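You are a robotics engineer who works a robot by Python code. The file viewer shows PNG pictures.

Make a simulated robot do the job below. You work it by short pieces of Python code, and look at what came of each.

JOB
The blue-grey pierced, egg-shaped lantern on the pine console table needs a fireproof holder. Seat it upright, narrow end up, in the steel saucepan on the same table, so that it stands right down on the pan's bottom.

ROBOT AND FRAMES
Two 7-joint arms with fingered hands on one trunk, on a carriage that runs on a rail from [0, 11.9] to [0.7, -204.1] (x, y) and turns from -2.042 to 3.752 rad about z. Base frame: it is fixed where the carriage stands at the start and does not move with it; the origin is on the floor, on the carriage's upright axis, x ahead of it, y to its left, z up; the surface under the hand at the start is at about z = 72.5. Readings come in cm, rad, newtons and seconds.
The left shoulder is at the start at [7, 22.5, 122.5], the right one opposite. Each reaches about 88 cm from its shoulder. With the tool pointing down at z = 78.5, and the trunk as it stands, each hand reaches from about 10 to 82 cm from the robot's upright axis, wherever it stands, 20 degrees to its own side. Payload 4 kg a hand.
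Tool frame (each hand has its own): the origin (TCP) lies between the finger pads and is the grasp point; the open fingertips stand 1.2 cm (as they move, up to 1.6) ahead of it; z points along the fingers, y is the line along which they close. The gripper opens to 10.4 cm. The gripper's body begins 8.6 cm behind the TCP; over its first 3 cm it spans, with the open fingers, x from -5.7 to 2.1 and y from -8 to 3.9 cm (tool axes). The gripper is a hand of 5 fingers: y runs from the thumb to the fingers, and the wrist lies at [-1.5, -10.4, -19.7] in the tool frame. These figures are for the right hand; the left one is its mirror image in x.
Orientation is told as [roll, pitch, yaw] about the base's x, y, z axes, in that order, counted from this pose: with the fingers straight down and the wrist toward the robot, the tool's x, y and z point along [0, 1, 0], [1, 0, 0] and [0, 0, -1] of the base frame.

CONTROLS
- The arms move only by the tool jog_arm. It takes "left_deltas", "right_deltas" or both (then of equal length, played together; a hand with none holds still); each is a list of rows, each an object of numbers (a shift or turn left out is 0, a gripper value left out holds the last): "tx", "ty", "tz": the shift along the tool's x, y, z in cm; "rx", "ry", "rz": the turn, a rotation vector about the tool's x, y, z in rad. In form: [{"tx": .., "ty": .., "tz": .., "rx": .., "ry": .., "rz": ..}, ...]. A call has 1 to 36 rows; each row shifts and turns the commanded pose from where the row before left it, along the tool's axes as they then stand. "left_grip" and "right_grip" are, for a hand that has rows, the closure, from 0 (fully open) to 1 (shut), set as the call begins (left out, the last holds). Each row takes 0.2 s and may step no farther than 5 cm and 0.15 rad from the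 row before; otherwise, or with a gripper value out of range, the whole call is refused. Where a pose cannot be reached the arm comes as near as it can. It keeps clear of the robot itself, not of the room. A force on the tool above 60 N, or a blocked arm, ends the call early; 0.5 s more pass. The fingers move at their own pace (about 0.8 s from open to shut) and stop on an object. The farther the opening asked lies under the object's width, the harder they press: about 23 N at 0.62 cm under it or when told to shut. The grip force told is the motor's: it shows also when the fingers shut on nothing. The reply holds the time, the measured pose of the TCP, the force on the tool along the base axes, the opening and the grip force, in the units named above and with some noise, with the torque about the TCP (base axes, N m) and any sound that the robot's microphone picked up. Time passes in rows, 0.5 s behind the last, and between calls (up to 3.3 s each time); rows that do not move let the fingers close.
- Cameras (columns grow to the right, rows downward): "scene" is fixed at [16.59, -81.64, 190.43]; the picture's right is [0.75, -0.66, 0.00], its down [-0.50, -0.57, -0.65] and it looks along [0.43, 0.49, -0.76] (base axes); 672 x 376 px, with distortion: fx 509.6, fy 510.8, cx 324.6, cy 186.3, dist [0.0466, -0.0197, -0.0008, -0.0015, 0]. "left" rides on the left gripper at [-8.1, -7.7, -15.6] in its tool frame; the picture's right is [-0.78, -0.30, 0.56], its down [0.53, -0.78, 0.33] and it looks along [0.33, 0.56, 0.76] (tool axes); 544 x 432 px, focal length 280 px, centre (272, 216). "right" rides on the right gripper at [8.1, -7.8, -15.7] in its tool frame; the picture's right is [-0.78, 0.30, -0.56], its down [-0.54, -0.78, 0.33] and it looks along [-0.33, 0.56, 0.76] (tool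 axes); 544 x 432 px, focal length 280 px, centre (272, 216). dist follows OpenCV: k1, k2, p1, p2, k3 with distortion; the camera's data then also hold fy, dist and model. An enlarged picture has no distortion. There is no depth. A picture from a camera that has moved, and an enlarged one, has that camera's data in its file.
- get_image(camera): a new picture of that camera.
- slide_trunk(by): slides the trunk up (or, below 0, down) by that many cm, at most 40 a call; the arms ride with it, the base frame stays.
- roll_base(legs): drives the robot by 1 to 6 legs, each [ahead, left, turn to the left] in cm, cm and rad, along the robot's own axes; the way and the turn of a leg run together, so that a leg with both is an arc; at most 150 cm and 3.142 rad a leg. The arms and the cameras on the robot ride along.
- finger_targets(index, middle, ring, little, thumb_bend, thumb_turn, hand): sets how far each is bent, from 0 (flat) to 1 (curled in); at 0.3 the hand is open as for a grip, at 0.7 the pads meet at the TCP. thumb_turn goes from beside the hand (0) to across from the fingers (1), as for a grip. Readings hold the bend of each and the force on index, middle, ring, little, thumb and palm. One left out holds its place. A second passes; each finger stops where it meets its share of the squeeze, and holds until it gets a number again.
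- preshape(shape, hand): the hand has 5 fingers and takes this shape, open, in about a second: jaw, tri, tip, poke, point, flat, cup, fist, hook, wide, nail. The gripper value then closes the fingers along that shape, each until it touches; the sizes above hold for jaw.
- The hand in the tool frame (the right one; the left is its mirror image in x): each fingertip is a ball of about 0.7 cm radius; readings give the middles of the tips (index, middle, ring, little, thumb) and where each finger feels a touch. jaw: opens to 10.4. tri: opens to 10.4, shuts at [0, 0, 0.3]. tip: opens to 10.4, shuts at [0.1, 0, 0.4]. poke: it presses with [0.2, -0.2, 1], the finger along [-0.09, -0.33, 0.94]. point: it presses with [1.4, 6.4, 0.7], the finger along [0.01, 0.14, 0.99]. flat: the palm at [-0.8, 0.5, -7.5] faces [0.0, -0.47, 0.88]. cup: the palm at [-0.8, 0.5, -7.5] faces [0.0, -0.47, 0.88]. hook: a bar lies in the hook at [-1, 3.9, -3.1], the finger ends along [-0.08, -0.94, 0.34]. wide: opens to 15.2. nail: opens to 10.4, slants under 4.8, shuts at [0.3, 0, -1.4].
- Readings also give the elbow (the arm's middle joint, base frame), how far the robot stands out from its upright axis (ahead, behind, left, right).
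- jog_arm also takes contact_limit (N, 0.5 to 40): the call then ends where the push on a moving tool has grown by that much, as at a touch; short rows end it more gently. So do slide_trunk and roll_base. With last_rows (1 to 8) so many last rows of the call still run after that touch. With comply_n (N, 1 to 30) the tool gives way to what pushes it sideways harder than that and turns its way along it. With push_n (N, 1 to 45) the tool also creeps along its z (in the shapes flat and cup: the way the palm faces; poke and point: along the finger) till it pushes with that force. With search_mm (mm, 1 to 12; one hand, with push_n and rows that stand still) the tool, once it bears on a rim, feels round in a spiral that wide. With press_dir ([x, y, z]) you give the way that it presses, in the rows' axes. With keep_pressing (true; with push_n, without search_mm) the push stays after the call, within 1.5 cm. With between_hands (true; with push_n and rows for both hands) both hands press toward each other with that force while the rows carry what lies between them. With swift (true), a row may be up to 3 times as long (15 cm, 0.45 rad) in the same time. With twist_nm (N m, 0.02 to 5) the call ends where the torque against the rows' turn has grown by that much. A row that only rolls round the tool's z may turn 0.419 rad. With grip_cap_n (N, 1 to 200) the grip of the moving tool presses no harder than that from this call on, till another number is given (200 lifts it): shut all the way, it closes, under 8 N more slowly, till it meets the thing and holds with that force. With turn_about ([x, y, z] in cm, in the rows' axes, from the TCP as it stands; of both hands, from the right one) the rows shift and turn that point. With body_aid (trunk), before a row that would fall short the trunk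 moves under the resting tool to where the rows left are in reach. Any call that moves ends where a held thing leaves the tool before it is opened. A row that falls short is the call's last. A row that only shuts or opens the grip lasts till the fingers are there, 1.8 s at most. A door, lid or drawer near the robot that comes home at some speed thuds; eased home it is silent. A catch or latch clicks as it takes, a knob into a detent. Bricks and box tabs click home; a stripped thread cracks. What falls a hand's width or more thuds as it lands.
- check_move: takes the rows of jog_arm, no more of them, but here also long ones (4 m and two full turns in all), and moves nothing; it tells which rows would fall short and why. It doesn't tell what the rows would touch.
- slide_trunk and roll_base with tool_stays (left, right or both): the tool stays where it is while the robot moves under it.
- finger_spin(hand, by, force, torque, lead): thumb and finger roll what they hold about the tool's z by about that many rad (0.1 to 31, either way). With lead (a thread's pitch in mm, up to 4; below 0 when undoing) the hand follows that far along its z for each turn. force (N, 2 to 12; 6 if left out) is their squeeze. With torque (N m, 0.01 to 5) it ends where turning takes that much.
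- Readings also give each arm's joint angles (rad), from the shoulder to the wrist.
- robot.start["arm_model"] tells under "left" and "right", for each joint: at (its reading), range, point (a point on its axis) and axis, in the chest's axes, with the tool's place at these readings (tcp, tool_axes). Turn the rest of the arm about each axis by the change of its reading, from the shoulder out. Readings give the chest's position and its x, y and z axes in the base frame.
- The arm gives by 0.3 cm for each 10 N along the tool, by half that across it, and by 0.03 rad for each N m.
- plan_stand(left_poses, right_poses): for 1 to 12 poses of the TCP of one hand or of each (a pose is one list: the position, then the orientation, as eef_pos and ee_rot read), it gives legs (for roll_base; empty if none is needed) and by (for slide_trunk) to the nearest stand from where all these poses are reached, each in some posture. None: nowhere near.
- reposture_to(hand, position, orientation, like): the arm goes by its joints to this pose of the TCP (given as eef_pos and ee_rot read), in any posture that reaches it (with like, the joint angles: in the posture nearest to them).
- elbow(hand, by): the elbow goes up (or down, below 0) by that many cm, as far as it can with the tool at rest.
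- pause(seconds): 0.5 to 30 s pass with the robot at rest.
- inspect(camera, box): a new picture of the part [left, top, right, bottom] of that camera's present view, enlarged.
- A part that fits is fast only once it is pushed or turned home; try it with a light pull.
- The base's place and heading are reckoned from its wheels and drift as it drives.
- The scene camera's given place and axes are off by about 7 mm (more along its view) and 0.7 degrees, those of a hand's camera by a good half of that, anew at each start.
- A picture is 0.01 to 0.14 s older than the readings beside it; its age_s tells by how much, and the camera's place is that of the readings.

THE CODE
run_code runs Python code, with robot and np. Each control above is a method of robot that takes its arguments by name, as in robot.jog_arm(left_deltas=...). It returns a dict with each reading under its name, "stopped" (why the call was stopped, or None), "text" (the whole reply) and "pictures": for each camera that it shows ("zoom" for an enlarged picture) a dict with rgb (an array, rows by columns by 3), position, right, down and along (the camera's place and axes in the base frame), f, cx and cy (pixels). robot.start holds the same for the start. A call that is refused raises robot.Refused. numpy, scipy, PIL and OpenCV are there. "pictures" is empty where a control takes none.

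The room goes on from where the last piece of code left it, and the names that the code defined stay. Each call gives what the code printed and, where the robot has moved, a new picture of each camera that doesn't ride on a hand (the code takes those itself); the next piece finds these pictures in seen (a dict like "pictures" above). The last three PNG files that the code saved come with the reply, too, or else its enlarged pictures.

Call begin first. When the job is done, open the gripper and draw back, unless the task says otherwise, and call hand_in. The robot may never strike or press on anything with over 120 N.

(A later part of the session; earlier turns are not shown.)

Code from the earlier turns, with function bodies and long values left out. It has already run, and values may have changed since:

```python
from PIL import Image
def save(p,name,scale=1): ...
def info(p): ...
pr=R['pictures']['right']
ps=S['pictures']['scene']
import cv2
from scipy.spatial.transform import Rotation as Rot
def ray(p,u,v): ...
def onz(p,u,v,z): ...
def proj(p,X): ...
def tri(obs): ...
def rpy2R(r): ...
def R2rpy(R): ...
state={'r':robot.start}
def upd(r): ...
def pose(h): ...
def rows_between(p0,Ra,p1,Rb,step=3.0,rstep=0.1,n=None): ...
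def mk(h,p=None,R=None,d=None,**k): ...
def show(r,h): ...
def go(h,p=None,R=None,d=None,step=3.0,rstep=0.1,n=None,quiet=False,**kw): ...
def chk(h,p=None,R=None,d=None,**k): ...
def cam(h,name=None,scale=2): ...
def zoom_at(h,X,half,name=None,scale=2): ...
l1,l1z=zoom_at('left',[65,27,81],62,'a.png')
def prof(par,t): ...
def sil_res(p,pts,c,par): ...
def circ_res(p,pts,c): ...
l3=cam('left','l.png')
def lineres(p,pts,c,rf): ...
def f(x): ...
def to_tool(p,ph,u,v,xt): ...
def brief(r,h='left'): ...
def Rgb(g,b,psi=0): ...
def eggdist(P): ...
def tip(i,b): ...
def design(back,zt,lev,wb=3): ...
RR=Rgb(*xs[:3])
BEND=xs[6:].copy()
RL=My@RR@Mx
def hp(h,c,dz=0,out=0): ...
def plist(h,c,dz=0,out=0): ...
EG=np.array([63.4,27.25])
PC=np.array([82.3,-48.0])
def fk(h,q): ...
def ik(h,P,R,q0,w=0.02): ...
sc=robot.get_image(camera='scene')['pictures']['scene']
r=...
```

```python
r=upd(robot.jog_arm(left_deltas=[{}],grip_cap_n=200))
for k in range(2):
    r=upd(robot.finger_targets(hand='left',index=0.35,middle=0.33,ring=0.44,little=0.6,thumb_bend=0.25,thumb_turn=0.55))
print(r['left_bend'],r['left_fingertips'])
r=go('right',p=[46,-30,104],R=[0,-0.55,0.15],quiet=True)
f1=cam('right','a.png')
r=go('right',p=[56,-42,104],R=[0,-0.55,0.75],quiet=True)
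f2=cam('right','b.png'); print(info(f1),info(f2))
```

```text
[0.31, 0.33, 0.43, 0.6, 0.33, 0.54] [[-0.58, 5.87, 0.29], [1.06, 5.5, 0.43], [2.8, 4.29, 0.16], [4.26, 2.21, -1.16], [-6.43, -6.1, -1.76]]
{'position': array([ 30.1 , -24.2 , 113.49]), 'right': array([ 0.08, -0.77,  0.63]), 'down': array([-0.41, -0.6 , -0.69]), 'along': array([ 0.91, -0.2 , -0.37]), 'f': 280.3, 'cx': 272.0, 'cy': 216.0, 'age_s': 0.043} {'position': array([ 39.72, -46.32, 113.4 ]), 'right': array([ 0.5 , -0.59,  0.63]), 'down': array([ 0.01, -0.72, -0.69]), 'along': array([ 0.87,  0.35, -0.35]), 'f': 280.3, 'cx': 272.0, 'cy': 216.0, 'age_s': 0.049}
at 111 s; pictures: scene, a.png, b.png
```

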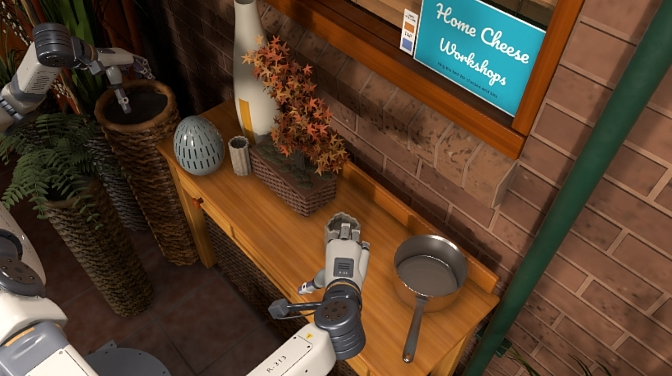

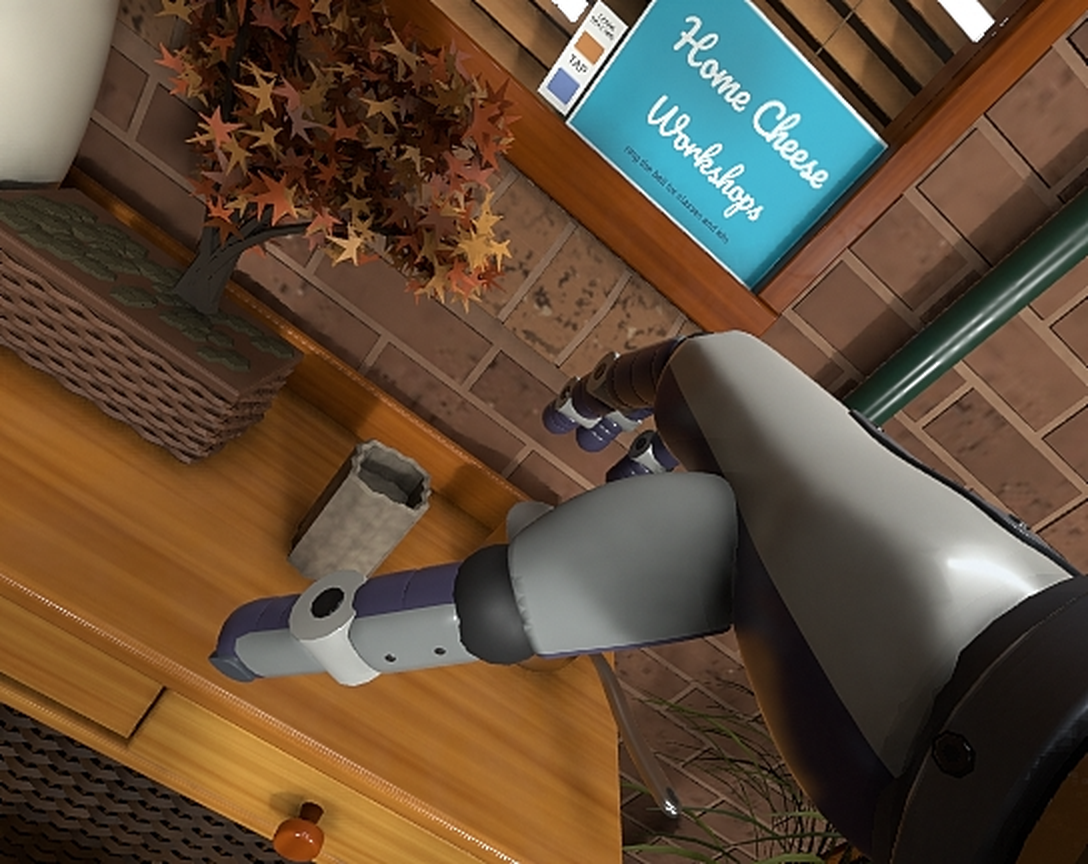

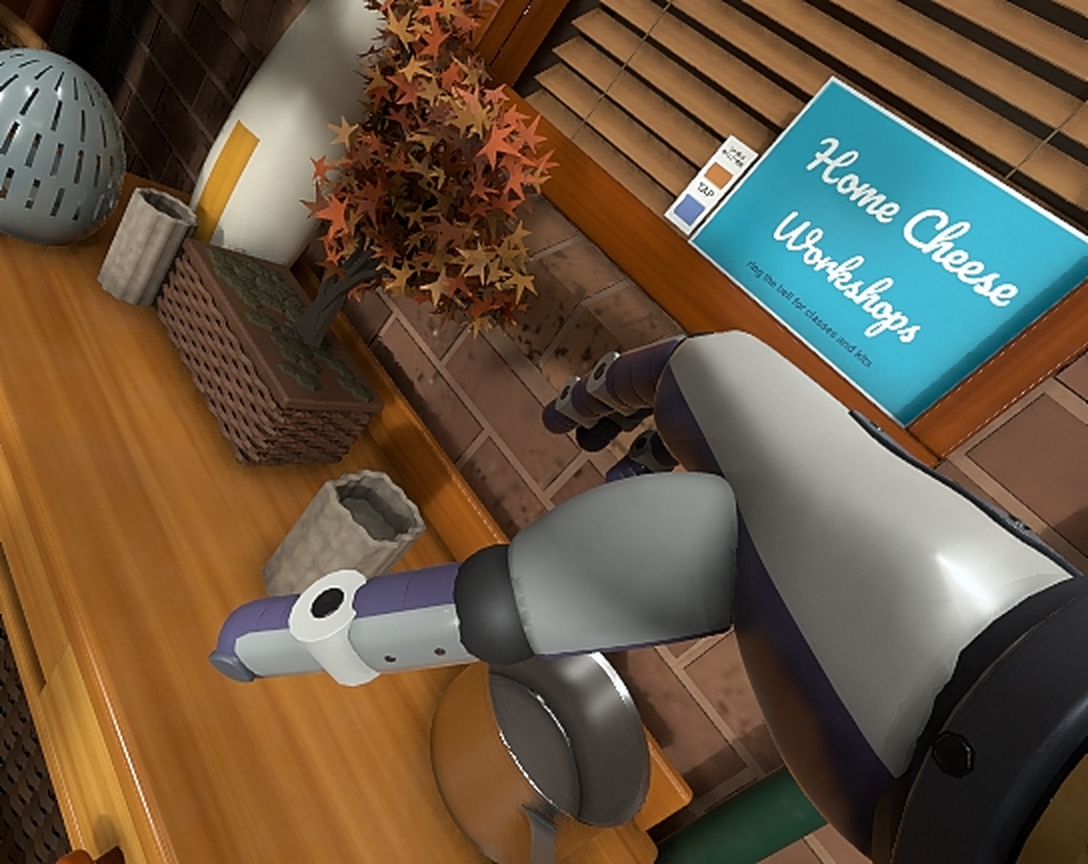

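```python
from matplotlib.path import Path
```

```text
Traceback (most recent call last):
  File "code31", line 2, in <module>
    from matplotlib.path import Path
ModuleNotFoundError: No module named 'matplotlib'
at 111 s; pictures: none, as the robot has not moved
```

```python
polys=[(f1,np.array([(150,-400),(155,60),(190,170),(215,225),(335,265),(415,298),(470,310),(512,255),(505,200),(522,120),(510,80),(455,35),(400,0),(350,-400)])/2),
(f2,np.array([(360,-400),(360,70),(310,160),(303,205),(325,265),(400,300),(475,340),(520,320),(538,290),(535,215),(558,165),(542,115),(500,85),(482,40),(500,0),(560,-400)])/2),
(sc,np.array([(243,58),(258,33),(282,38),(292,60),(312,68),(314,92),(332,108),(335,130),(350,150),(345,172),(322,178),(305,160),(280,156),(270,135),(274,100),(262,82)],float))]
G=np.stack(np.meshgrid(np.arange(55,96,1.),np.arange(-35,25,1.),np.arange(85,135,1.),indexing='ij'),-1).reshape(-1,3)
keep=np.ones(len(G),bool)
for p,poly in polys:
    m=np.zeros((1200,1200),np.uint8); cv2.fillPoly(m,[np.round(poly+300).astype(np.int32)],1)
    uv=np.round(proj(p,G)+300).astype(int); ok=(uv>=0).all(1)&(uv<1200).all(1)
    k=np.zeros(len(G),bool); k[ok]=m[uv[ok,1],uv[ok,0]]>0; keep&=k
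F=G[keep]; print(len(F),F.min(0),F.max(0))
for z in range(88,130,4):
    s=F[(F[:,2]>=z)&(F[:,2]<z+4)]
    if len(s): print(z,'xmin',s[s[:,0].argmin()],'ymin',s[s[:,1].argmin()])
print('tip',tri([(f1,467/2,309/2),(f2,475/2,338/2)]), tri([(f1,520/2,118/2),(f2,557/2,165/2)]))
```

```text
12248 [ 60. -23.  85.] [ 95.  20. 125.]
88 xmin [79. -1. 91.] ymin [87. -4. 91.]
92 xmin [72. -8. 95.] ymin [ 84. -14.  95.]
96 xmin [68. -9. 99.] ymin [ 75. -21.  99.]
100 xmin [ 65. -11. 103.] ymin [ 69. -23. 103.]
104 xmin [ 63. -15. 107.] ymin [ 66. -23. 106.]
108 xmin [ 61. -18. 111.] ymin [ 66. -22. 108.]
112 xmin [ 60. -20. 113.] ymin [ 60. -20. 113.]
116 xmin [ 66.  -8. 116.] ymin [ 66.  -8. 116.]
120 xmin [ 66.  -2. 122.] ymin [ 67.  -4. 120.]
124 xmin [ 68.   0. 124.] ymin [ 68.   0. 124.]
tip (array([ 74.46, -22.62,  99.81]), [array([-0.4,  0.6]), array([ 0.5, -0.6])]) (array([ 76.65, -17.34, 113.03]), [array([-0.5,  0.7]), array([ 0.5, -0.6])])
at 111 s; pictures: none, as the robot has not moved
```

```python
r=go('right',p=[46,-30,106],R=[0.3,0,0.0],quiet=True); show(r,'right')
def preview(h,P,R,q0):
    r=state['r']; ch=np.array(r['chest position']); qa=np.array(r[h+'_joint angles'])
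    q,e=ik(h,P-ch,R,np.array(q0,float)); print(h,'target',q,e)
    for s in np.linspace(0,1,7):
        p,Rq,pts=fk(h,qa+(q-qa)*s); print('   tcp',p+ch,'wrist',pts[5]+ch,'elbow',pts[3]+ch,'cam',p+ch+Rq@np.array([8.1 if h=='right' else -8.1,-7.8,-15.7]))
    return q
Pr0,_=hp('right',(50,-5),12,8)
qr=preview('right',Pr0,RR,[0.3,0.4,-0.3,2.0,0.6,-1.4,1.6])
Pl0,_=hp('left',(54,16),12,6)
ql=preview('left',Pl0,RL,[0.4,0.5,-0.2,1.9,0.8,-1.3,1.5])
```

```text
t 113.6 stopped None
  right eef_pos [45.91, -30.06, 106.03]
  right ee_rot [0.3, 0.0, 0.002]
  right ft_force [-0.8, 1.1, 0.5]
  right moment [-0.04, 0.02, 0.0]
  right gripper_width 11.53
  right gripper_force 0.0
  right bend [0.35, 0.33, 0.44, 0.6, 0.33, 0.54]
  right finger forces [0.1, 0.0, 0.0, 0.1, 0.1, 0.1]
  right joint angles [-0.223, 2.485, -0.241, 2.246, -0.363, 0.002, 3.03]
  right elbow [14.88, -43.79, 148.19]
right target [ 0.16  0.5   0.    2.26  0.84 -1.63  1.79] 1.1804349985344727e-05
   tcp [ 46.04 -30.03 106.1 ] wrist [ 35.57 -37.25 124.5 ] elbow [ 14.8  -43.55 148.09] cam [ 38.21 -26.9  123.47]
   tcp [ 51.63 -29.88 109.84] wrist [ 34.91 -38.45 121.97] elbow [ 11.87 -51.01 140.39] cam [ 39.26 -29.01 124.64]
   tcp [ 54.9  -32.97 111.72] wrist [ 34.64 -38.5  119.4 ] elbow [  9.76 -55.42 130.49] cam [ 40.68 -31.37 124.69]
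   tcp [ 55.77 -35.79 109.57] wrist [ 34.78 -37.5  117.09] elbow [  8.91 -56.28 119.56] cam [ 42.45 -33.35 123.35]
   tcp [ 54.78 -34.64 104.41] wrist [ 35.26 -35.6  115.28] elbow [  9.45 -53.52 108.91] cam [ 44.38 -33.84 120.66]
   tcp [ 52.26 -28.07  99.61] wrist [ 35.97 -32.96 114.14] elbow [ 11.2  -47.43  99.83] cam [ 46.06 -31.61 117.56]
   tcp [ 48.   -17.87  98.51] wrist [ 36.79 -29.74 113.78] elbow [ 13.72 -38.66  93.38] cam [ 46.79 -26.39 115.8 ]
left target [ 0.19  0.66  0.11  2.02  1.04 -1.53  1.62] 1.1028055089433329e-05
   tcp [ 49.96  27.18 108.03] wrist [ 37.56  26.1  126.62] elbow [ 24.85  44.81 103.9 ] cam [ 42.42  17.31 122.81]
   tcp [ 50.44  26.32 105.95] wrist [ 38.78  27.9  124.97] elbow [ 23.37  44.63 102.38] cam [ 44.26  18.95 122.69]
   tcp [ 50.82  25.68 104.1 ] wrist [ 39.78  29.84 123.1 ] elbow [ 21.74  44.45 100.98] cam [ 46.07  21.17 122.26]
   tcp [ 51.15  25.33 102.47] wrist [ 40.52  31.91 121.02] elbow [19.99 44.26 99.71] cam [ 47.75  23.98 121.43]
   tcp [ 51.45  25.36 101.03] wrist [ 40.95  34.1  118.75] elbow [18.12 44.08 98.57] cam [ 49.2   27.35 120.1 ]
   tcp [51.74 25.86 99.73] wrist [ 41.05  36.38 116.33] elbow [16.14 43.9  97.6 ] cam [ 50.26  31.18 118.23]
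   tcp [52.   26.87 98.51] wrist [ 40.78  38.75 113.79] elbow [14.06 43.71 96.78] cam [ 50.79  35.39 115.8 ]
at 114 s; pictures: scene
```

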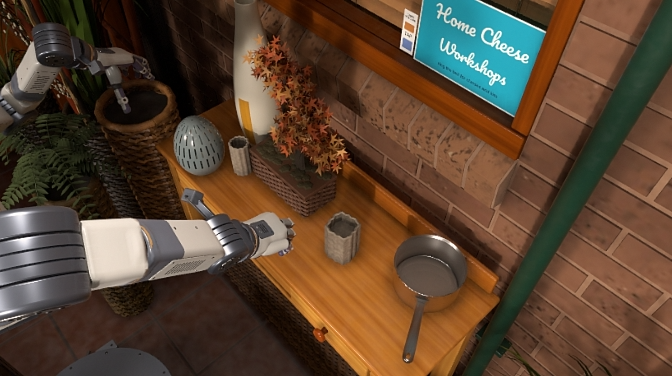

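```python
fl=lambda a:[float(v) for v in a]
r=upd(robot.reposture_to(hand='right',position=fl(Pr0),orientation=fl(R2rpy(RR)),like=fl(qr))); show(r,'right')
r=upd(robot.reposture_to(hand='left',position=fl(Pl0),orientation=fl(R2rpy(RL)),like=fl(ql))); show(r,'left')
r=upd(robot.roll_base(legs=[[0,11,0]])); print(r['text'])
a=cam('left','l.png'); b=cam('right','r.png')
```

```text
t 117.3 stopped None
  right eef_pos [47.89, -17.92, 98.47]
  right ee_rot [0.896, 0.718, -0.727]
  right ft_force [-0.2, -0.7, -0.6]
  right moment [0.03, -0.01, 0.03]
  right gripper_width 11.53
  right gripper_force 0.0
  right bend [0.35, 0.33, 0.44, 0.6, 0.33, 0.54]
  right finger forces [0.0, 0.0, 0.0, 0.0, 0.0, 0.0]
  right joint angles [0.237, 0.918, -0.288, 2.26, 0.983, -1.276, 2.073]
  right elbow [13.88, -49.4, 102.5]
t 119.1 stopped None
  left eef_pos [51.98, 27.03, 98.5]
  left ee_rot [-0.896, 0.722, 0.727]
  left ft_force [-0.1, -0.3, -0.3]
  left moment [-0.05, -0.01, -0.01]
  left gripper_width 11.97
  left gripper_force 0.1
  left bend [0.31, 0.33, 0.43, 0.6, 0.34, 0.54]
  left finger forces [0.1, 0.1, 0.1, 0.0, 0.0, 0.1]
  left joint angles [0.183, 0.932, -0.068, 2.019, 1.185, -1.278, 1.751]
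  left elbow [12.75, 49.75, 102.64]
time_s: 124.7
left_eef_pos: [51.95, 36.0, 98.48]
left_ee_rot: [-0.893, 0.718, 0.727]
left_ft_force: [-0.5, 0.2, -0.2]
left_moment: [-0.03, 0.02, 0.0]
left_gripper_width: 11.97
left_gripper_force: 0.2
left_shape: fingers
left_bend: [0.31, 0.33, 0.43, 0.6, 0.34, 0.54]
left_finger forces: [0.0, 0.0, 0.0, 0.0, 0.1, 0.0]
left_fingertips: [[-0.58, 5.87, 0.29], [1.06, 5.5, 0.43], [2.8, 4.29, 0.16], [4.26, 2.21, -1.16], [-6.43, -6.1, -1.76]]
left_joint angles: [0.185, 0.93, -0.07, 2.021, 1.182, -1.279, 1.751]
left_elbow: [12.52, 58.32, 102.97]
right_eef_pos: [47.9, -8.91, 98.55]
right_ee_rot: [0.897, 0.718, -0.727]
right_ft_force: [-0.1, 0.3, 0.2]
right_moment: [0.0, -0.04, 0.03]
right_gripper_width: 11.53
right_gripper_force: 0.1
right_shape: fingers
right_bend: [0.35, 0.33, 0.44, 0.6, 0.34, 0.54]
right_finger forces: [0.0, 0.0, 0.1, 0.0, 0.1, 0.0]
right_fingertips: [[0.59, 5.25, 0.42], [-1.21, 5.5, 0.43], [-2.76, 4.21, 0.07], [-4.27, 2.29, -1.24], [6.47, -6.09, -1.77]]
right_joint angles: [0.237, 0.918, -0.29, 2.26, 0.983, -1.274, 2.073]
right_elbow: [13.93, -40.38, 102.52]
the left wrist leant on something, up to 5 N
trunk travel left (down, up): [-72.1, 21.9]
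robot x, y, heading: [-0.15, 9.21, 0.004]
stands out: [56.9, 22.8, 57.6, 235.2]
chest position: [-0.13, 9.05, 122.59]
chest axes: [[1.0, 0.0, 0.0003], [0.0, 1.0, 0.0002], [-0.0003, -0.0002, 1.0]]
stops so far: 1
stopped in leg 1: the robot was blocked (the scanner: something stands in an arm's way); the commanded pose is now the measured one
at 125 s; pictures: scene, l.png, r.png
```

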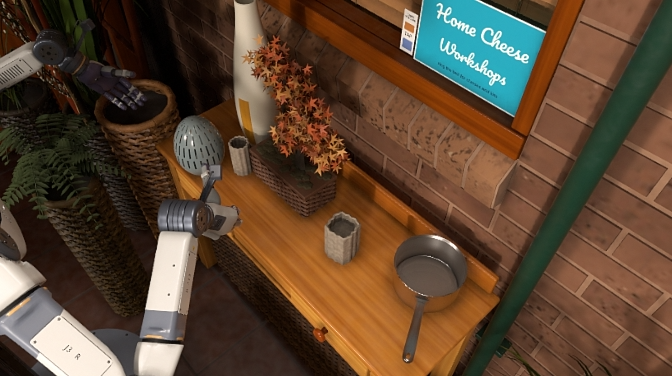

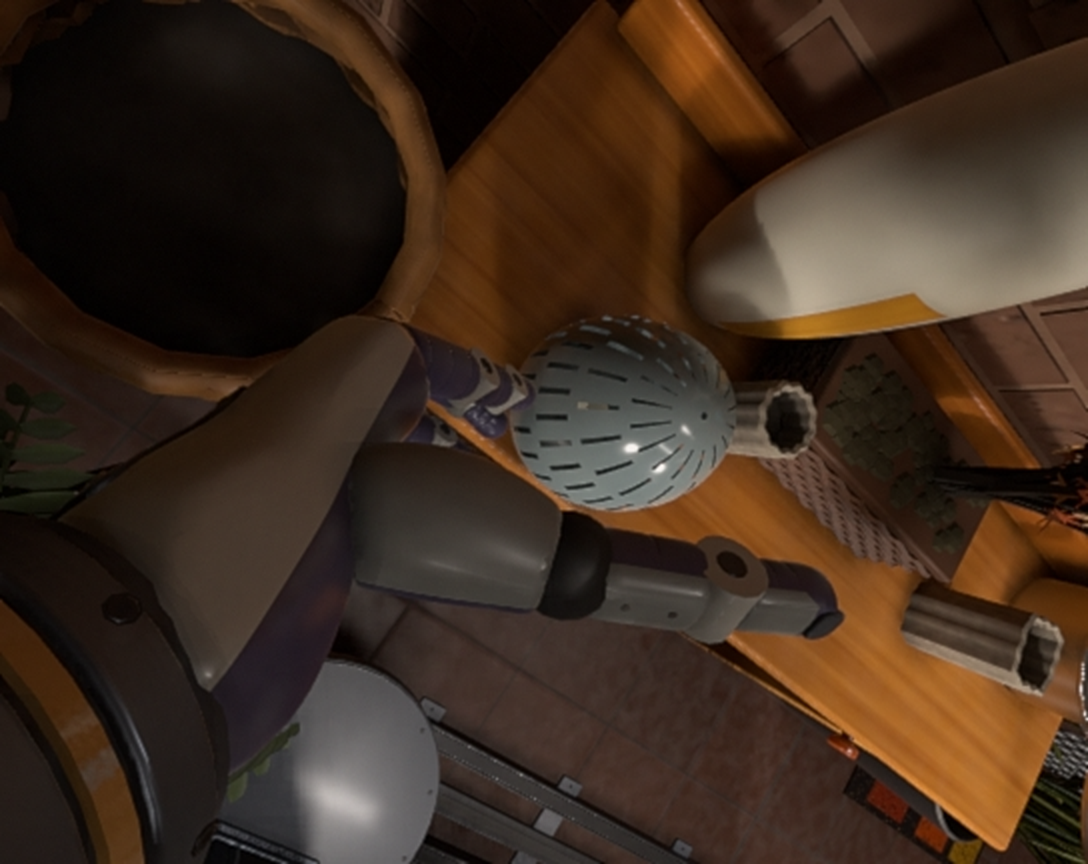

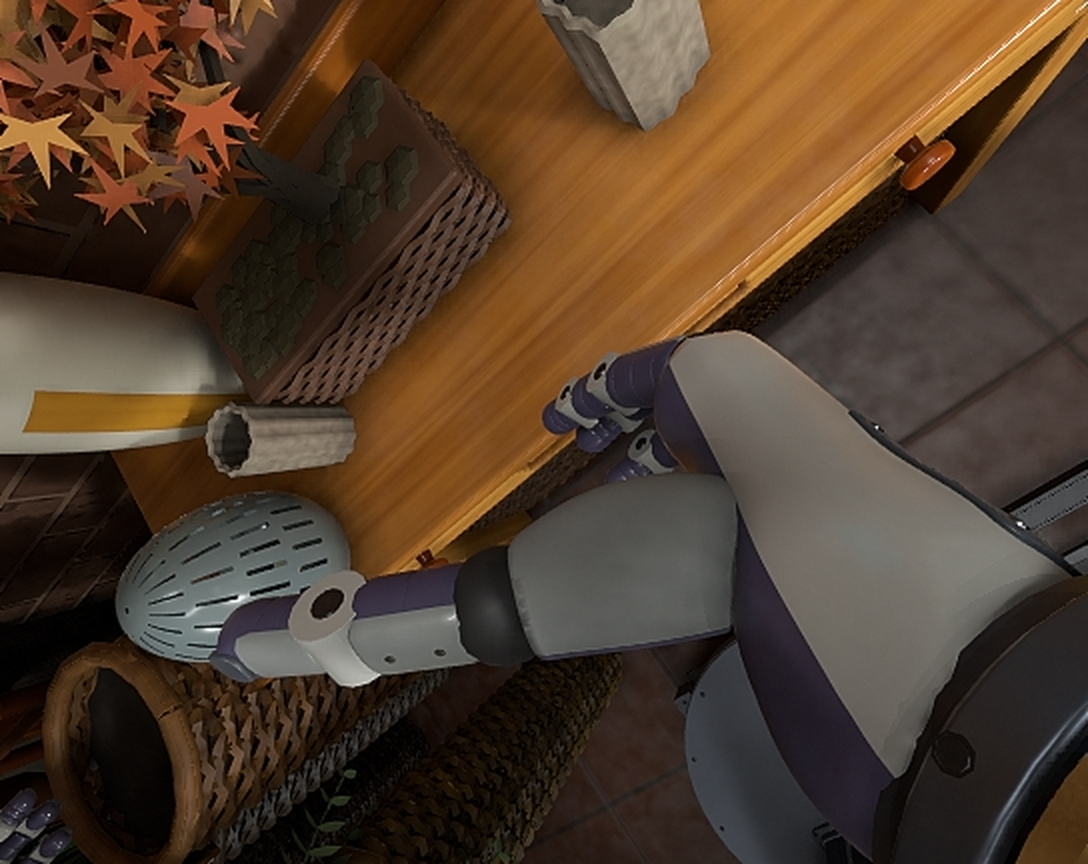

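```python
s2=robot.get_image(camera='scene')['pictures']['scene']
A=np.asarray(sc['rgb']).astype(float); B=np.asarray(s2['rgb']).astype(float)
def gam(X): return (255*(np.clip(X,0,255)/255)**0.6).astype(np.uint8)
im=np.concatenate([gam(np.asarray(ps['rgb'])[:330,:210].astype(float)),gam(A[:330,:210]),gam(B[:330,:210])],1)
Image.fromarray(im).resize((im.shape[1]*2,im.shape[0]*2),Image.LANCZOS).save('a.png')
z=robot.inspect(camera='scene',box=[0,0,200,140])['pictures']['zoom']
Image.fromarray(gam(np.asarray(z['rgb']).astype(float))).resize((1344,756),Image.LANCZOS).save('z.png')
print(info(z))
```

```text
{'position': array([ 16.59, -81.64, 190.43]), 'right': array([ 0.75, -0.66,  0.  ]), 'down': array([-0.5 , -0.57, -0.65]), 'along': array([ 0.43,  0.49, -0.76]), 'f': 1385.7, 'cx': 933.3, 'cy': 500.4, 'age_s': 0.064}
at 125 s; pictures: a.png, z.png
```

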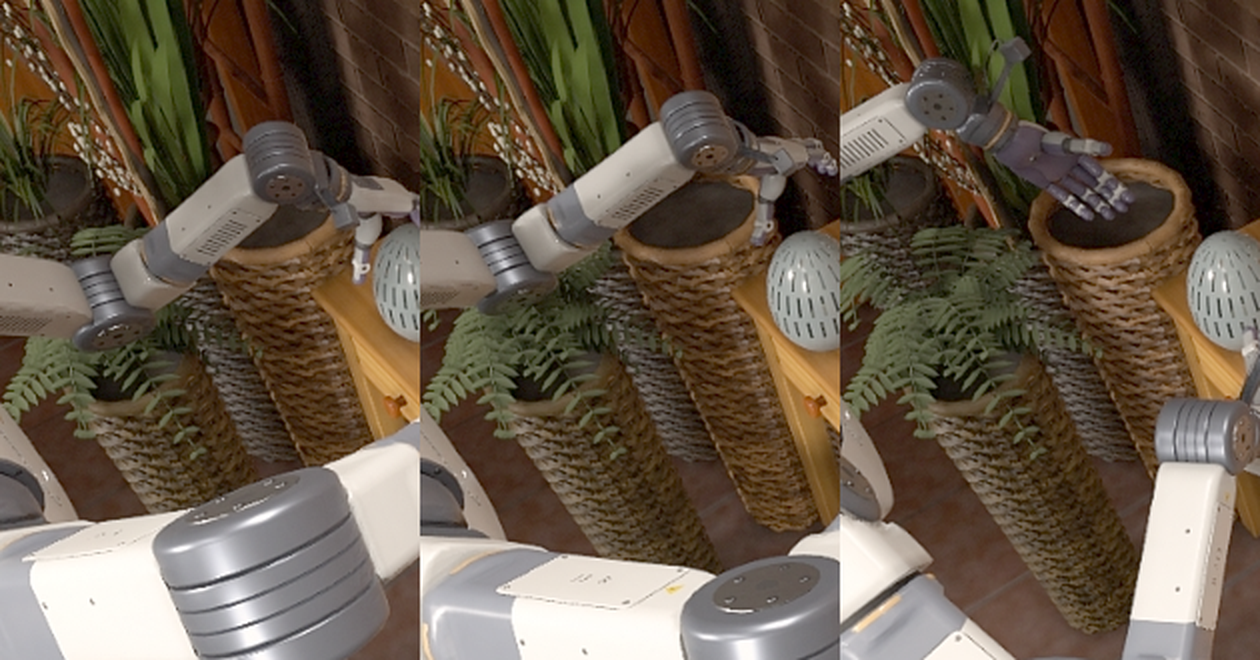

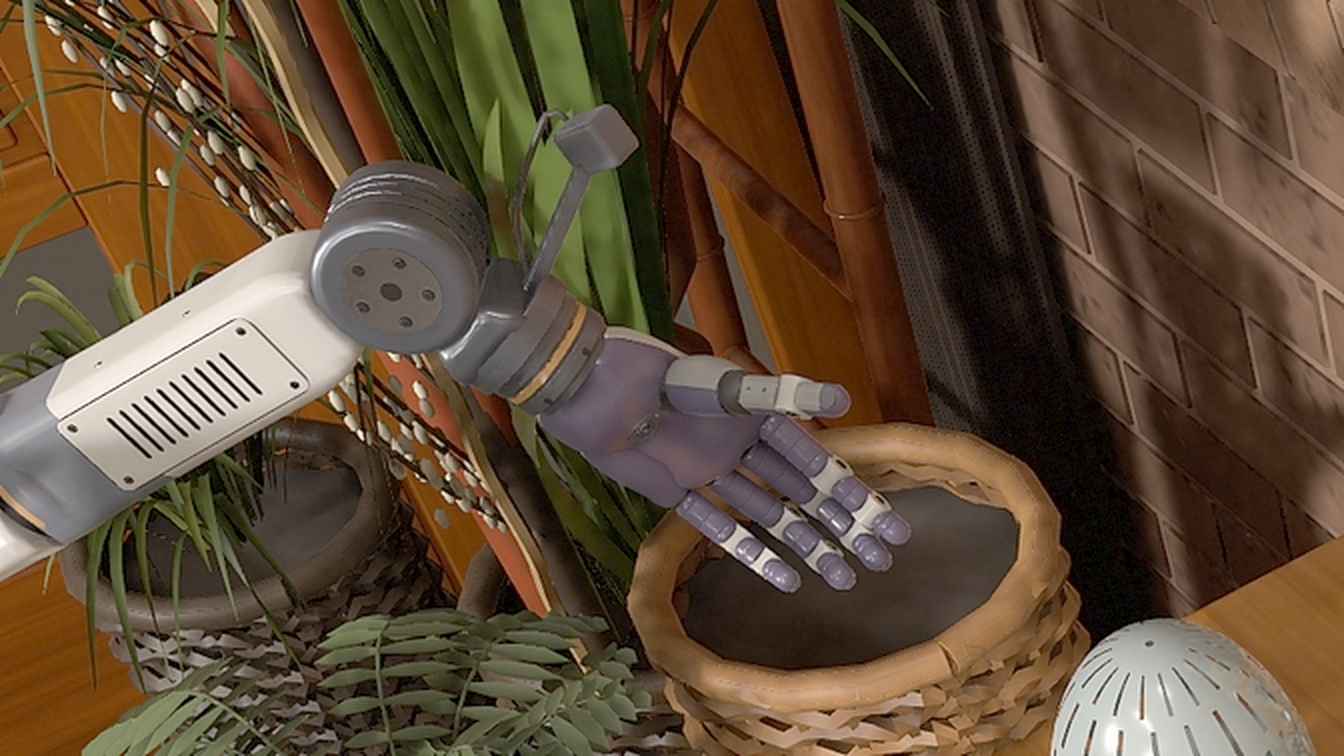

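```python
r=go('left',d=[0,-10,0],step=1.5,quiet=True,contact_limit=5); show(r,'left'); print([l for l in r['text'].split('\n') if 'lean' in l])
P,R=pose('right')
Rn=Rot.from_euler('x',0.55).as_matrix()@R
chk('right',p=[48,-10,104],R=Rn)
r=go('right',p=[48,-10,104],R=Rn,quiet=True); show(r,'right')
g1=cam('right'); print(info(g1))
Image.fromarray(gam(np.asarray(g1['rgb']).astype(float))).resize((1088,864),Image.LANCZOS).save('r.png')
zz=robot.inspect(camera='scene',box=[0,0,200,140])['pictures']['zoom']
Image.fromarray(gam(np.asarray(zz['rgb']).astype(float))).resize((1344,756),Image.LANCZOS).save('z.png')
```

```text
t 129.1 stopped None
  left eef_pos [51.78, 25.89, 98.42]
  left ee_rot [-0.893, 0.718, 0.729]
  left ft_force [0.6, -0.5, 0.4]
  left moment [0.03, -0.02, -0.01]
  left gripper_width 11.97
  left gripper_force 0.1
  left bend [0.31, 0.33, 0.43, 0.6, 0.34, 0.54]
  left finger forces [0.0, 0.0, 0.0, 0.0, 0.0, 0.1]
  left joint angles [0.346, 0.756, -0.3, 2.135, 0.937, -1.382, 1.986]
  left elbow [17.04, 54.48, 99.75]
['the left wrist leant on something, up to 5 N']
every row is in reach
right fingertips at the last pose, as now bent (base frame): [[51.6, -10.2, 100.0], [50.3, -9.8, 98.9], [48.2, -9.8, 99.0], [45.6, -10.5, 99.6], [49.4, -12.5, 112.6]]
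t 130.7 stopped None
  right eef_pos [48.03, -10.05, 104.08]
  right ee_rot [1.652, 0.964, -0.145]
  right ft_force [-0.5, 0.2, 0.3]
  right moment [-0.03, 0.02, 0.05]
  right gripper_width 11.53
  right gripper_force 0.1
  right bend [0.35, 0.33, 0.44, 0.6, 0.34, 0.54]
  right finger forces [0.1, 0.0, 0.0, 0.0, 0.1, 0.0]
  right joint angles [-0.016, 0.862, 0.033, 2.14, 1.52, -0.984, 1.845]
  right elbow [8.63, -39.22, 100.53]
{'position': array([ 46.93, -26.42, 114.47]), 'right': array([-0.57, -0.41, -0.71]), 'down': array([-0.8 ,  0.5 ,  0.35]), 'along': array([ 0.21,  0.76, -0.61]), 'f': 280.3, 'cx': 272.0, 'cy': 216.0, 'age_s': 0.05}
at 131 s; pictures: scene, r.png, z.png
```

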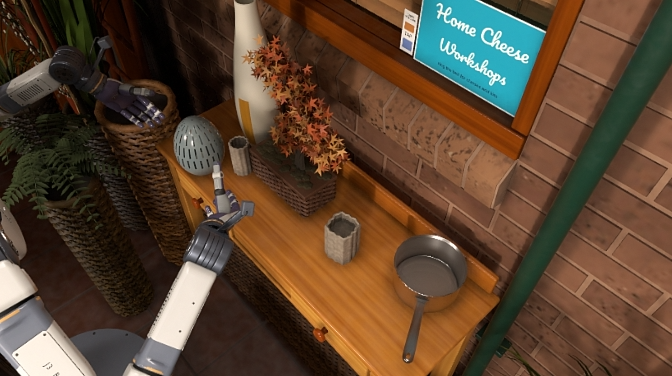

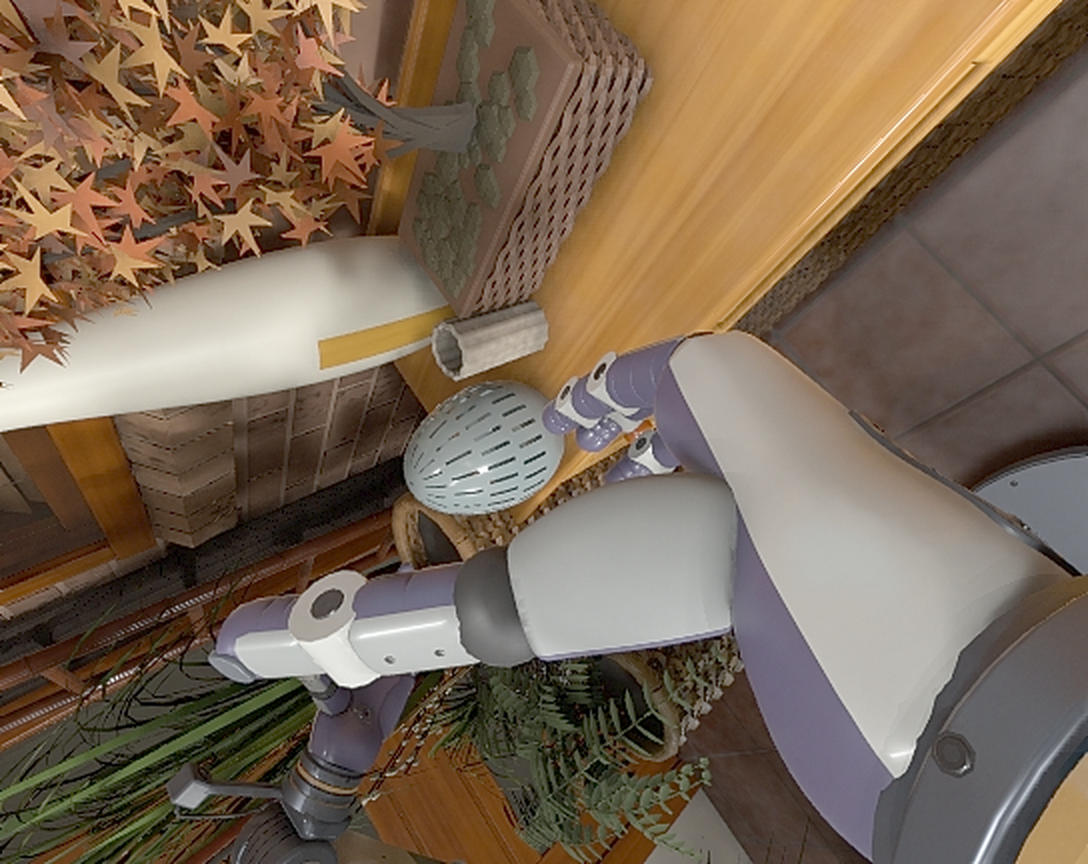

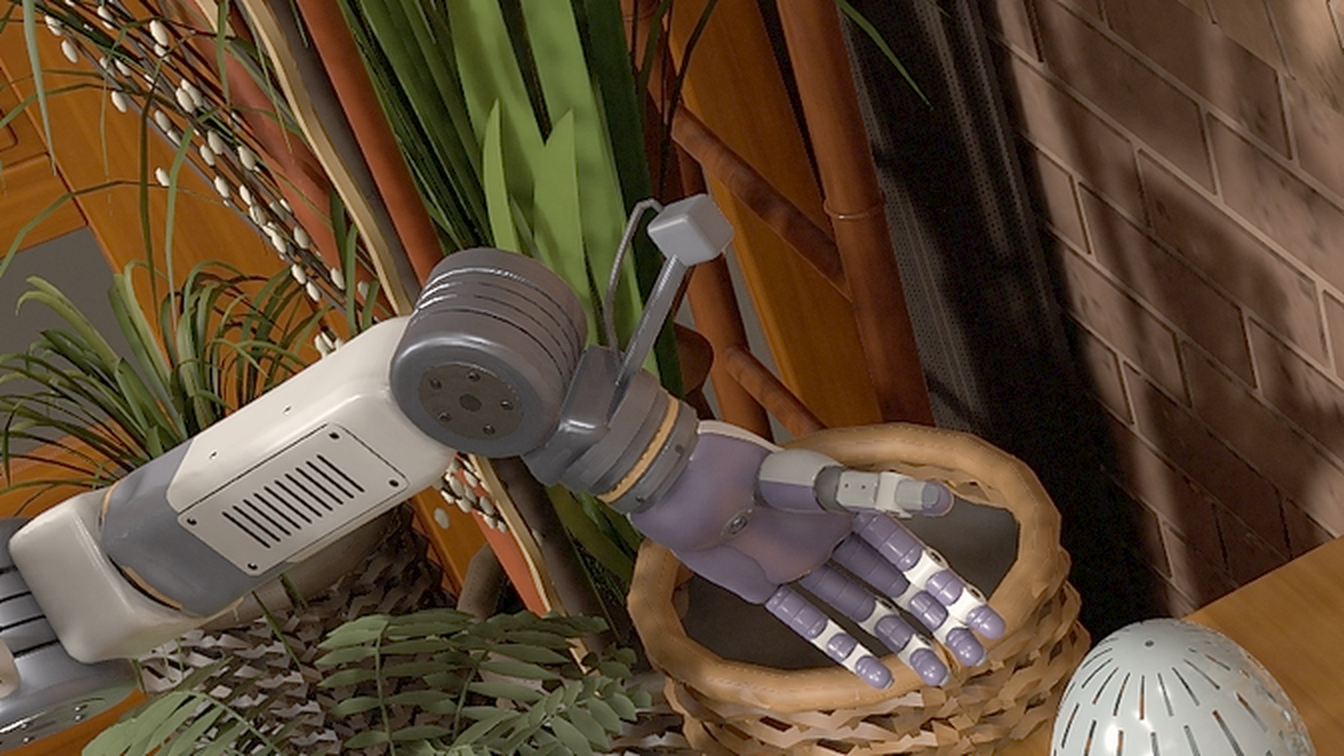

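```python
print('egg top',tri([(a,704/2,415/2),(b,127/2,611/2)]), onz(a,704/2,415/2,90.05))
def notes(r):
    for ln in r['text'].split('\n'):
        if not ln.startswith(('left_','right_','time_s','trunk travel','robot x','stands','chest','left joints','right joints','stops so')): print('  *',ln)
def rows2(PLt,RLt,PRt,RRt,step=2.0,rstep=0.08):
    n=1
    for h,P,R in [('left',PLt,RLt),('right',PRt,RRt)]:
        n=max(n,len(mk(h,P,R,step=step,rstep=rstep)))
    return mk('left',PLt,RLt,n=n),mk('right',PRt,RRt,n=n)
def both(c,dz,outl,outr=None,step=2.0,check=False,**kw):
    if outr is None: outr=outl
    a_,b_=rows2(*hp('left',c,dz,outl),*hp('right',c,dz,outr),step=step)
    if check: print(robot.check_move(left_deltas=a_,right_deltas=b_)['text']); return
    r=upd(robot.jog_arm(left_deltas=a_,right_deltas=b_,**kw)); return r
def st(r):
    print('t',r['time_s'],'stopped',r['stopped'],'base',r['robot x, y, heading'],'chest',r['chest position'])
    for h in ['left','right']:
        print(' ',h,r[h+'_eef_pos'],r[h+'_ee_rot'],'F',r.get(h+'_mean force',r[h+'_ft_force']),'M',r[h+'_moment'],'ff',r[h+'_finger forces'],'bend',r[h+'_bend'])
    notes(r)
both(EG,10,0.3,5,check=True)
r=both((58,22),11,0,6); st(r)
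r=both(EG,10,0.3,3,step=1.0,contact_limit=5); st(r)
print(r['left_joint angles'],r['left_elbow'],r['right_joint angles'],r['right_elbow'])
a2=cam('left','l.png'); b2=cam('right','r.png')
```

```text
egg top (array([63.02, 27.68, 89.67]), [array([-1.4,  1.2]), array([-1.2, -0.8])]) [63.07 27.85 90.05]
every row is in reach
left fingertips at the last pose, as now bent (base frame): [[65.4, 35.0, 93.0], [63.9, 35.0, 92.2], [61.7, 34.8, 92.2], [59.1, 35.1, 93.2], [63.0, 30.2, 105.4]]
right fingertips at the last pose, as now bent (base frame): [[65.0, 15.2, 93.1], [63.8, 14.9, 91.9], [61.7, 15.0, 92.0], [59.1, 14.7, 92.9], [62.9, 19.7, 105.1]]
t 133.6 stopped None base [-0.15, 9.21, 0.004] chest [-0.1, 9.05, 122.59]
  left [56.15, 26.84, 97.59] [-0.893, 0.718, 0.727] F [0.5, 0.2, -0.5] M [-0.02, -0.03, 0.0] ff [0.0, 0.0, 0.0, 0.0, 0.1, 0.0] bend [0.31, 0.33, 0.43, 0.6, 0.34, 0.54]
  right [55.92, 11.09, 97.38] [0.893, 0.718, -0.732] F [0.4, 0.0, -0.6] M [-0.02, -0.02, 0.02] ff [0.1, 0.0, 0.1, 0.0, 0.0, 0.0] bend [0.35, 0.33, 0.44, 0.6, 0.34, 0.54]
t 138.7 stopped None base [-0.15, 9.21, 0.004] chest [-0.26, 8.63, 122.56]
  left [61.11, 31.82, 96.39] [-0.889, 0.72, 0.725] F [-0.9, 0.3, -0.2] M [0.02, 0.0, -0.03] ff [0.0, 0.0, 0.0, 0.0, 0.1, 0.1] bend [0.31, 0.33, 0.43, 0.6, 0.34, 0.54]
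  right [61.55, 19.52, 96.5] [0.901, 0.72, -0.719] F [0.6, -1.6, -0.3] M [0.0, 0.0, -0.03] ff [0.0, 0.0, 0.0, 0.1, 0.0, 0.0] bend [0.35, 0.33, 0.44, 0.6, 0.34, 0.54]
  * the left forearm leant on something, up to 27 N
[0.511, 0.71, -0.316, 1.714, 1.04, -1.304, 1.682] [21.57, 53.09, 100.69] [0.791, 0.103, -0.834, 1.566, 0.496, -1.34, 2.234] [32.06, -15.33, 99.55]
at 139 s; pictures: scene, l.png, r.png
```

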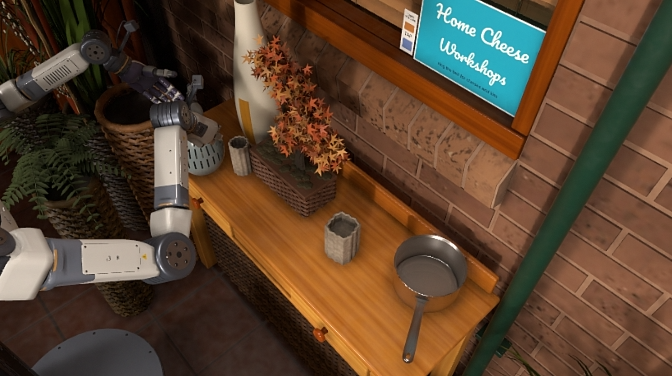

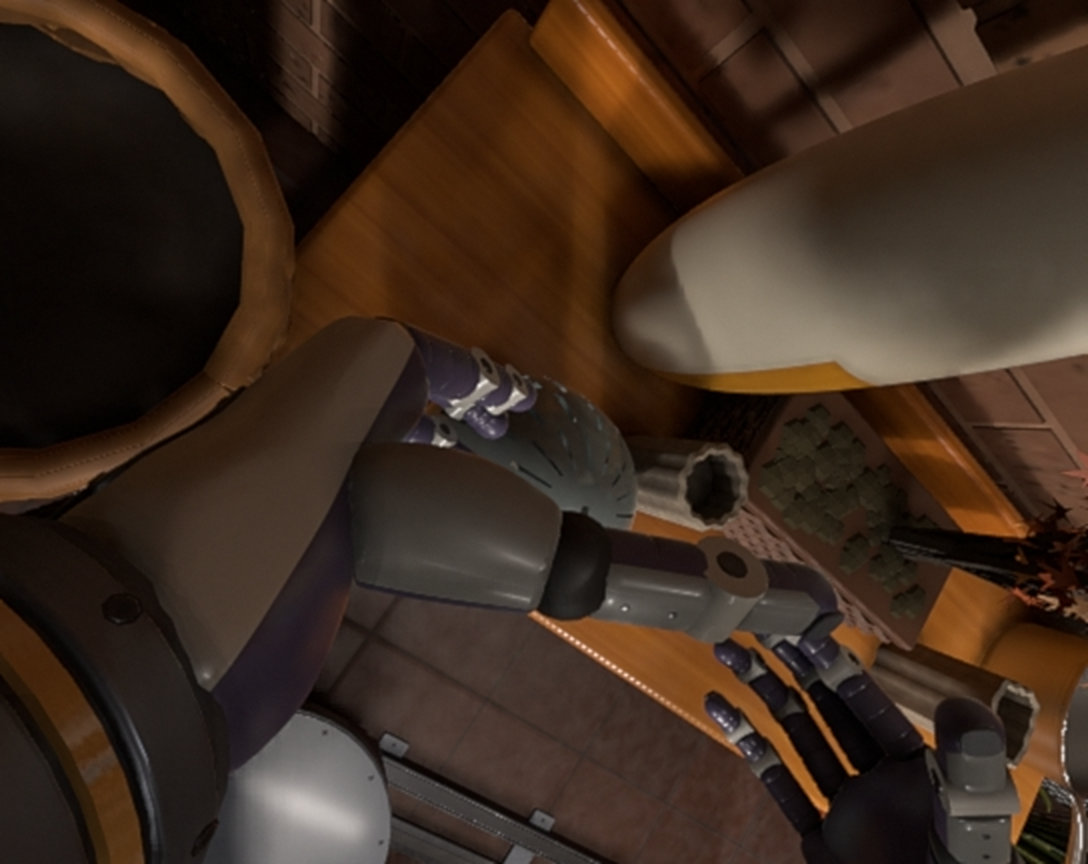

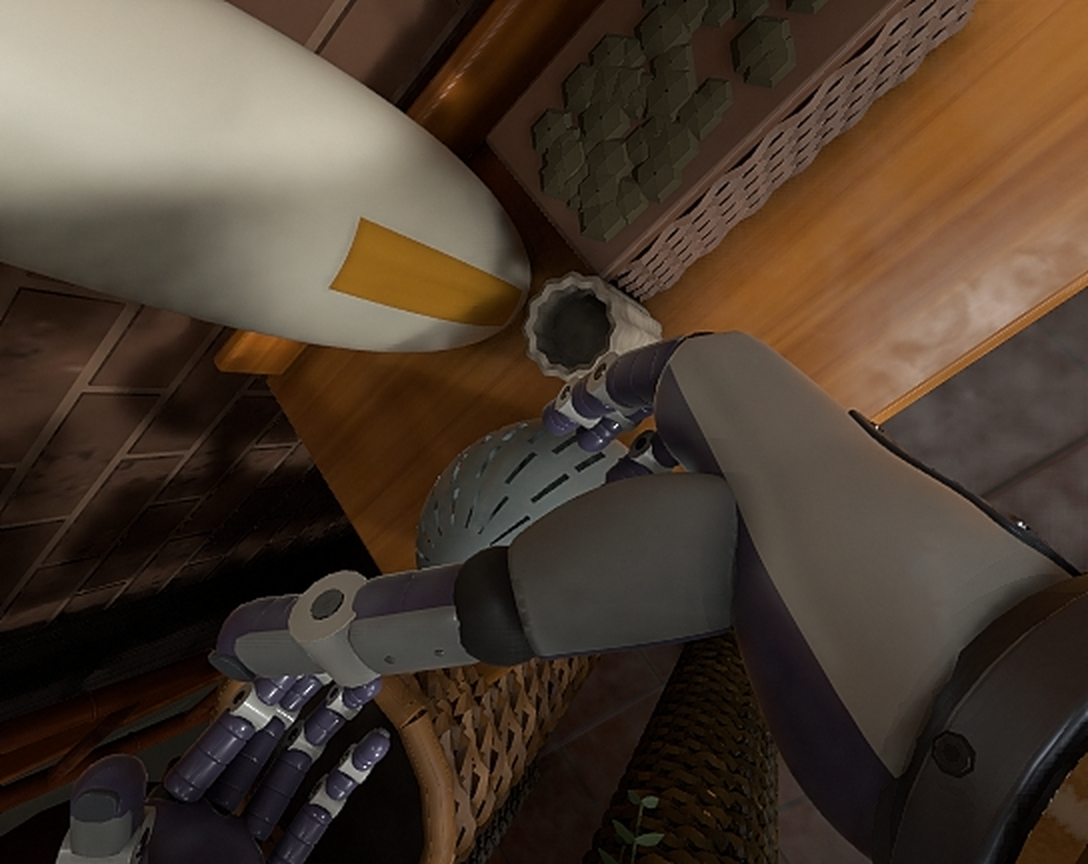

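```python
r=go('left',d=[-4,-5,1],step=1.5,quiet=True); st(r); print(r['left_joint angles'],r['left_elbow'])
r=upd(robot.elbow(hand='left',by=-8)); st(r); print(r['left_joint angles'],r['left_elbow'])
r=upd(robot.pause(seconds=0.5)); st(r)
zz2=robot.inspect(camera='scene',box=[0,0,200,140])['pictures']['zoom']
Image.fromarray(gam(np.asarray(zz2['rgb']).astype(float))).resize((1344,756),Image.LANCZOS).save('z.png')
```

```text
t 140.2 stopped None base [-0.15, 9.21, 0.004] chest [-0.02, 9.03, 122.72]
  left [57.55, 27.4, 97.43] [-0.892, 0.718, 0.731] F [0.6, 0.3, -0.5] M [-0.03, 0.02, 0.01] ff [0.1, 0.1, 0.0, 0.1, 0.1, 0.1] bend [0.31, 0.33, 0.43, 0.6, 0.34, 0.54]
  right [61.62, 19.77, 96.29] [0.896, 0.717, -0.722] F [-0.8, 0.3, -0.2] M [0.0, 0.03, -0.02] ff [0.0, 0.1, 0.1, 0.0, 0.0, 0.1] bend [0.35, 0.33, 0.44, 0.6, 0.34, 0.54]
  * the left forearm leant on something, up to 27 N
[0.457, 0.698, -0.335, 1.916, 0.953, -1.351, 1.859] [20.23, 52.86, 99.61]
t 141.4 stopped stopped (left hand): the arm was blocked (forearm on something outside); the commanded pose is now the measured one base [-0.15, 9.2, 0.004] chest [-0.09, 9.02, 122.53]
  left [57.5, 27.95, 97.45] [-0.892, 0.72, 0.729] F [0.1, 0.2, -0.2] M [-0.01, -0.03, 0.01] ff [0.1, 0.0, 0.0, 0.0, 0.1, 0.0] bend [0.31, 0.33, 0.43, 0.6, 0.34, 0.54]
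  right [61.58, 19.78, 96.31] [0.895, 0.717, -0.722] F [0.9, 1.0, -0.1] M [0.02, 0.01, -0.01] ff [0.0, 0.1, 0.0, 0.0, 0.0, 0.1] bend [0.35, 0.33, 0.44, 0.6, 0.34, 0.54]
  * left hand out of reach, approached as far as the arm can: row 1
  * the left forearm leant on something, up to 38 N
  * stopped (left hand): the arm was blocked (forearm on something outside); the commanded pose is now the measured one
[0.394, 0.485, -0.119, 1.913, 0.829, -1.538, 1.698] [20.42, 47.19, 95.71]
t 141.9 stopped None base [-0.15, 9.2, 0.004] chest [-0.07, 9.01, 122.55]
  left [57.53, 27.9, 97.65] [-0.894, 0.722, 0.728] F [-0.13, 0.07, 0.52] M [0.01, -0.02, -0.01] ff [0.0, 0.1, 0.0, 0.0, 0.0, 0.0] bend [0.31, 0.33, 0.43, 0.6, 0.34, 0.54]
  right [61.59, 19.78, 96.33] [0.896, 0.717, -0.722] F [-0.24, 0.05, -0.08] M [0.03, 0.02, 0.04] ff [0.1, 0.0, 0.0, 0.0, 0.0, 0.0] bend [0.35, 0.33, 0.44, 0.6, 0.34, 0.54]
  * the left forearm leant on something, up to 7 N
at 142 s; pictures: scene, z.png
```

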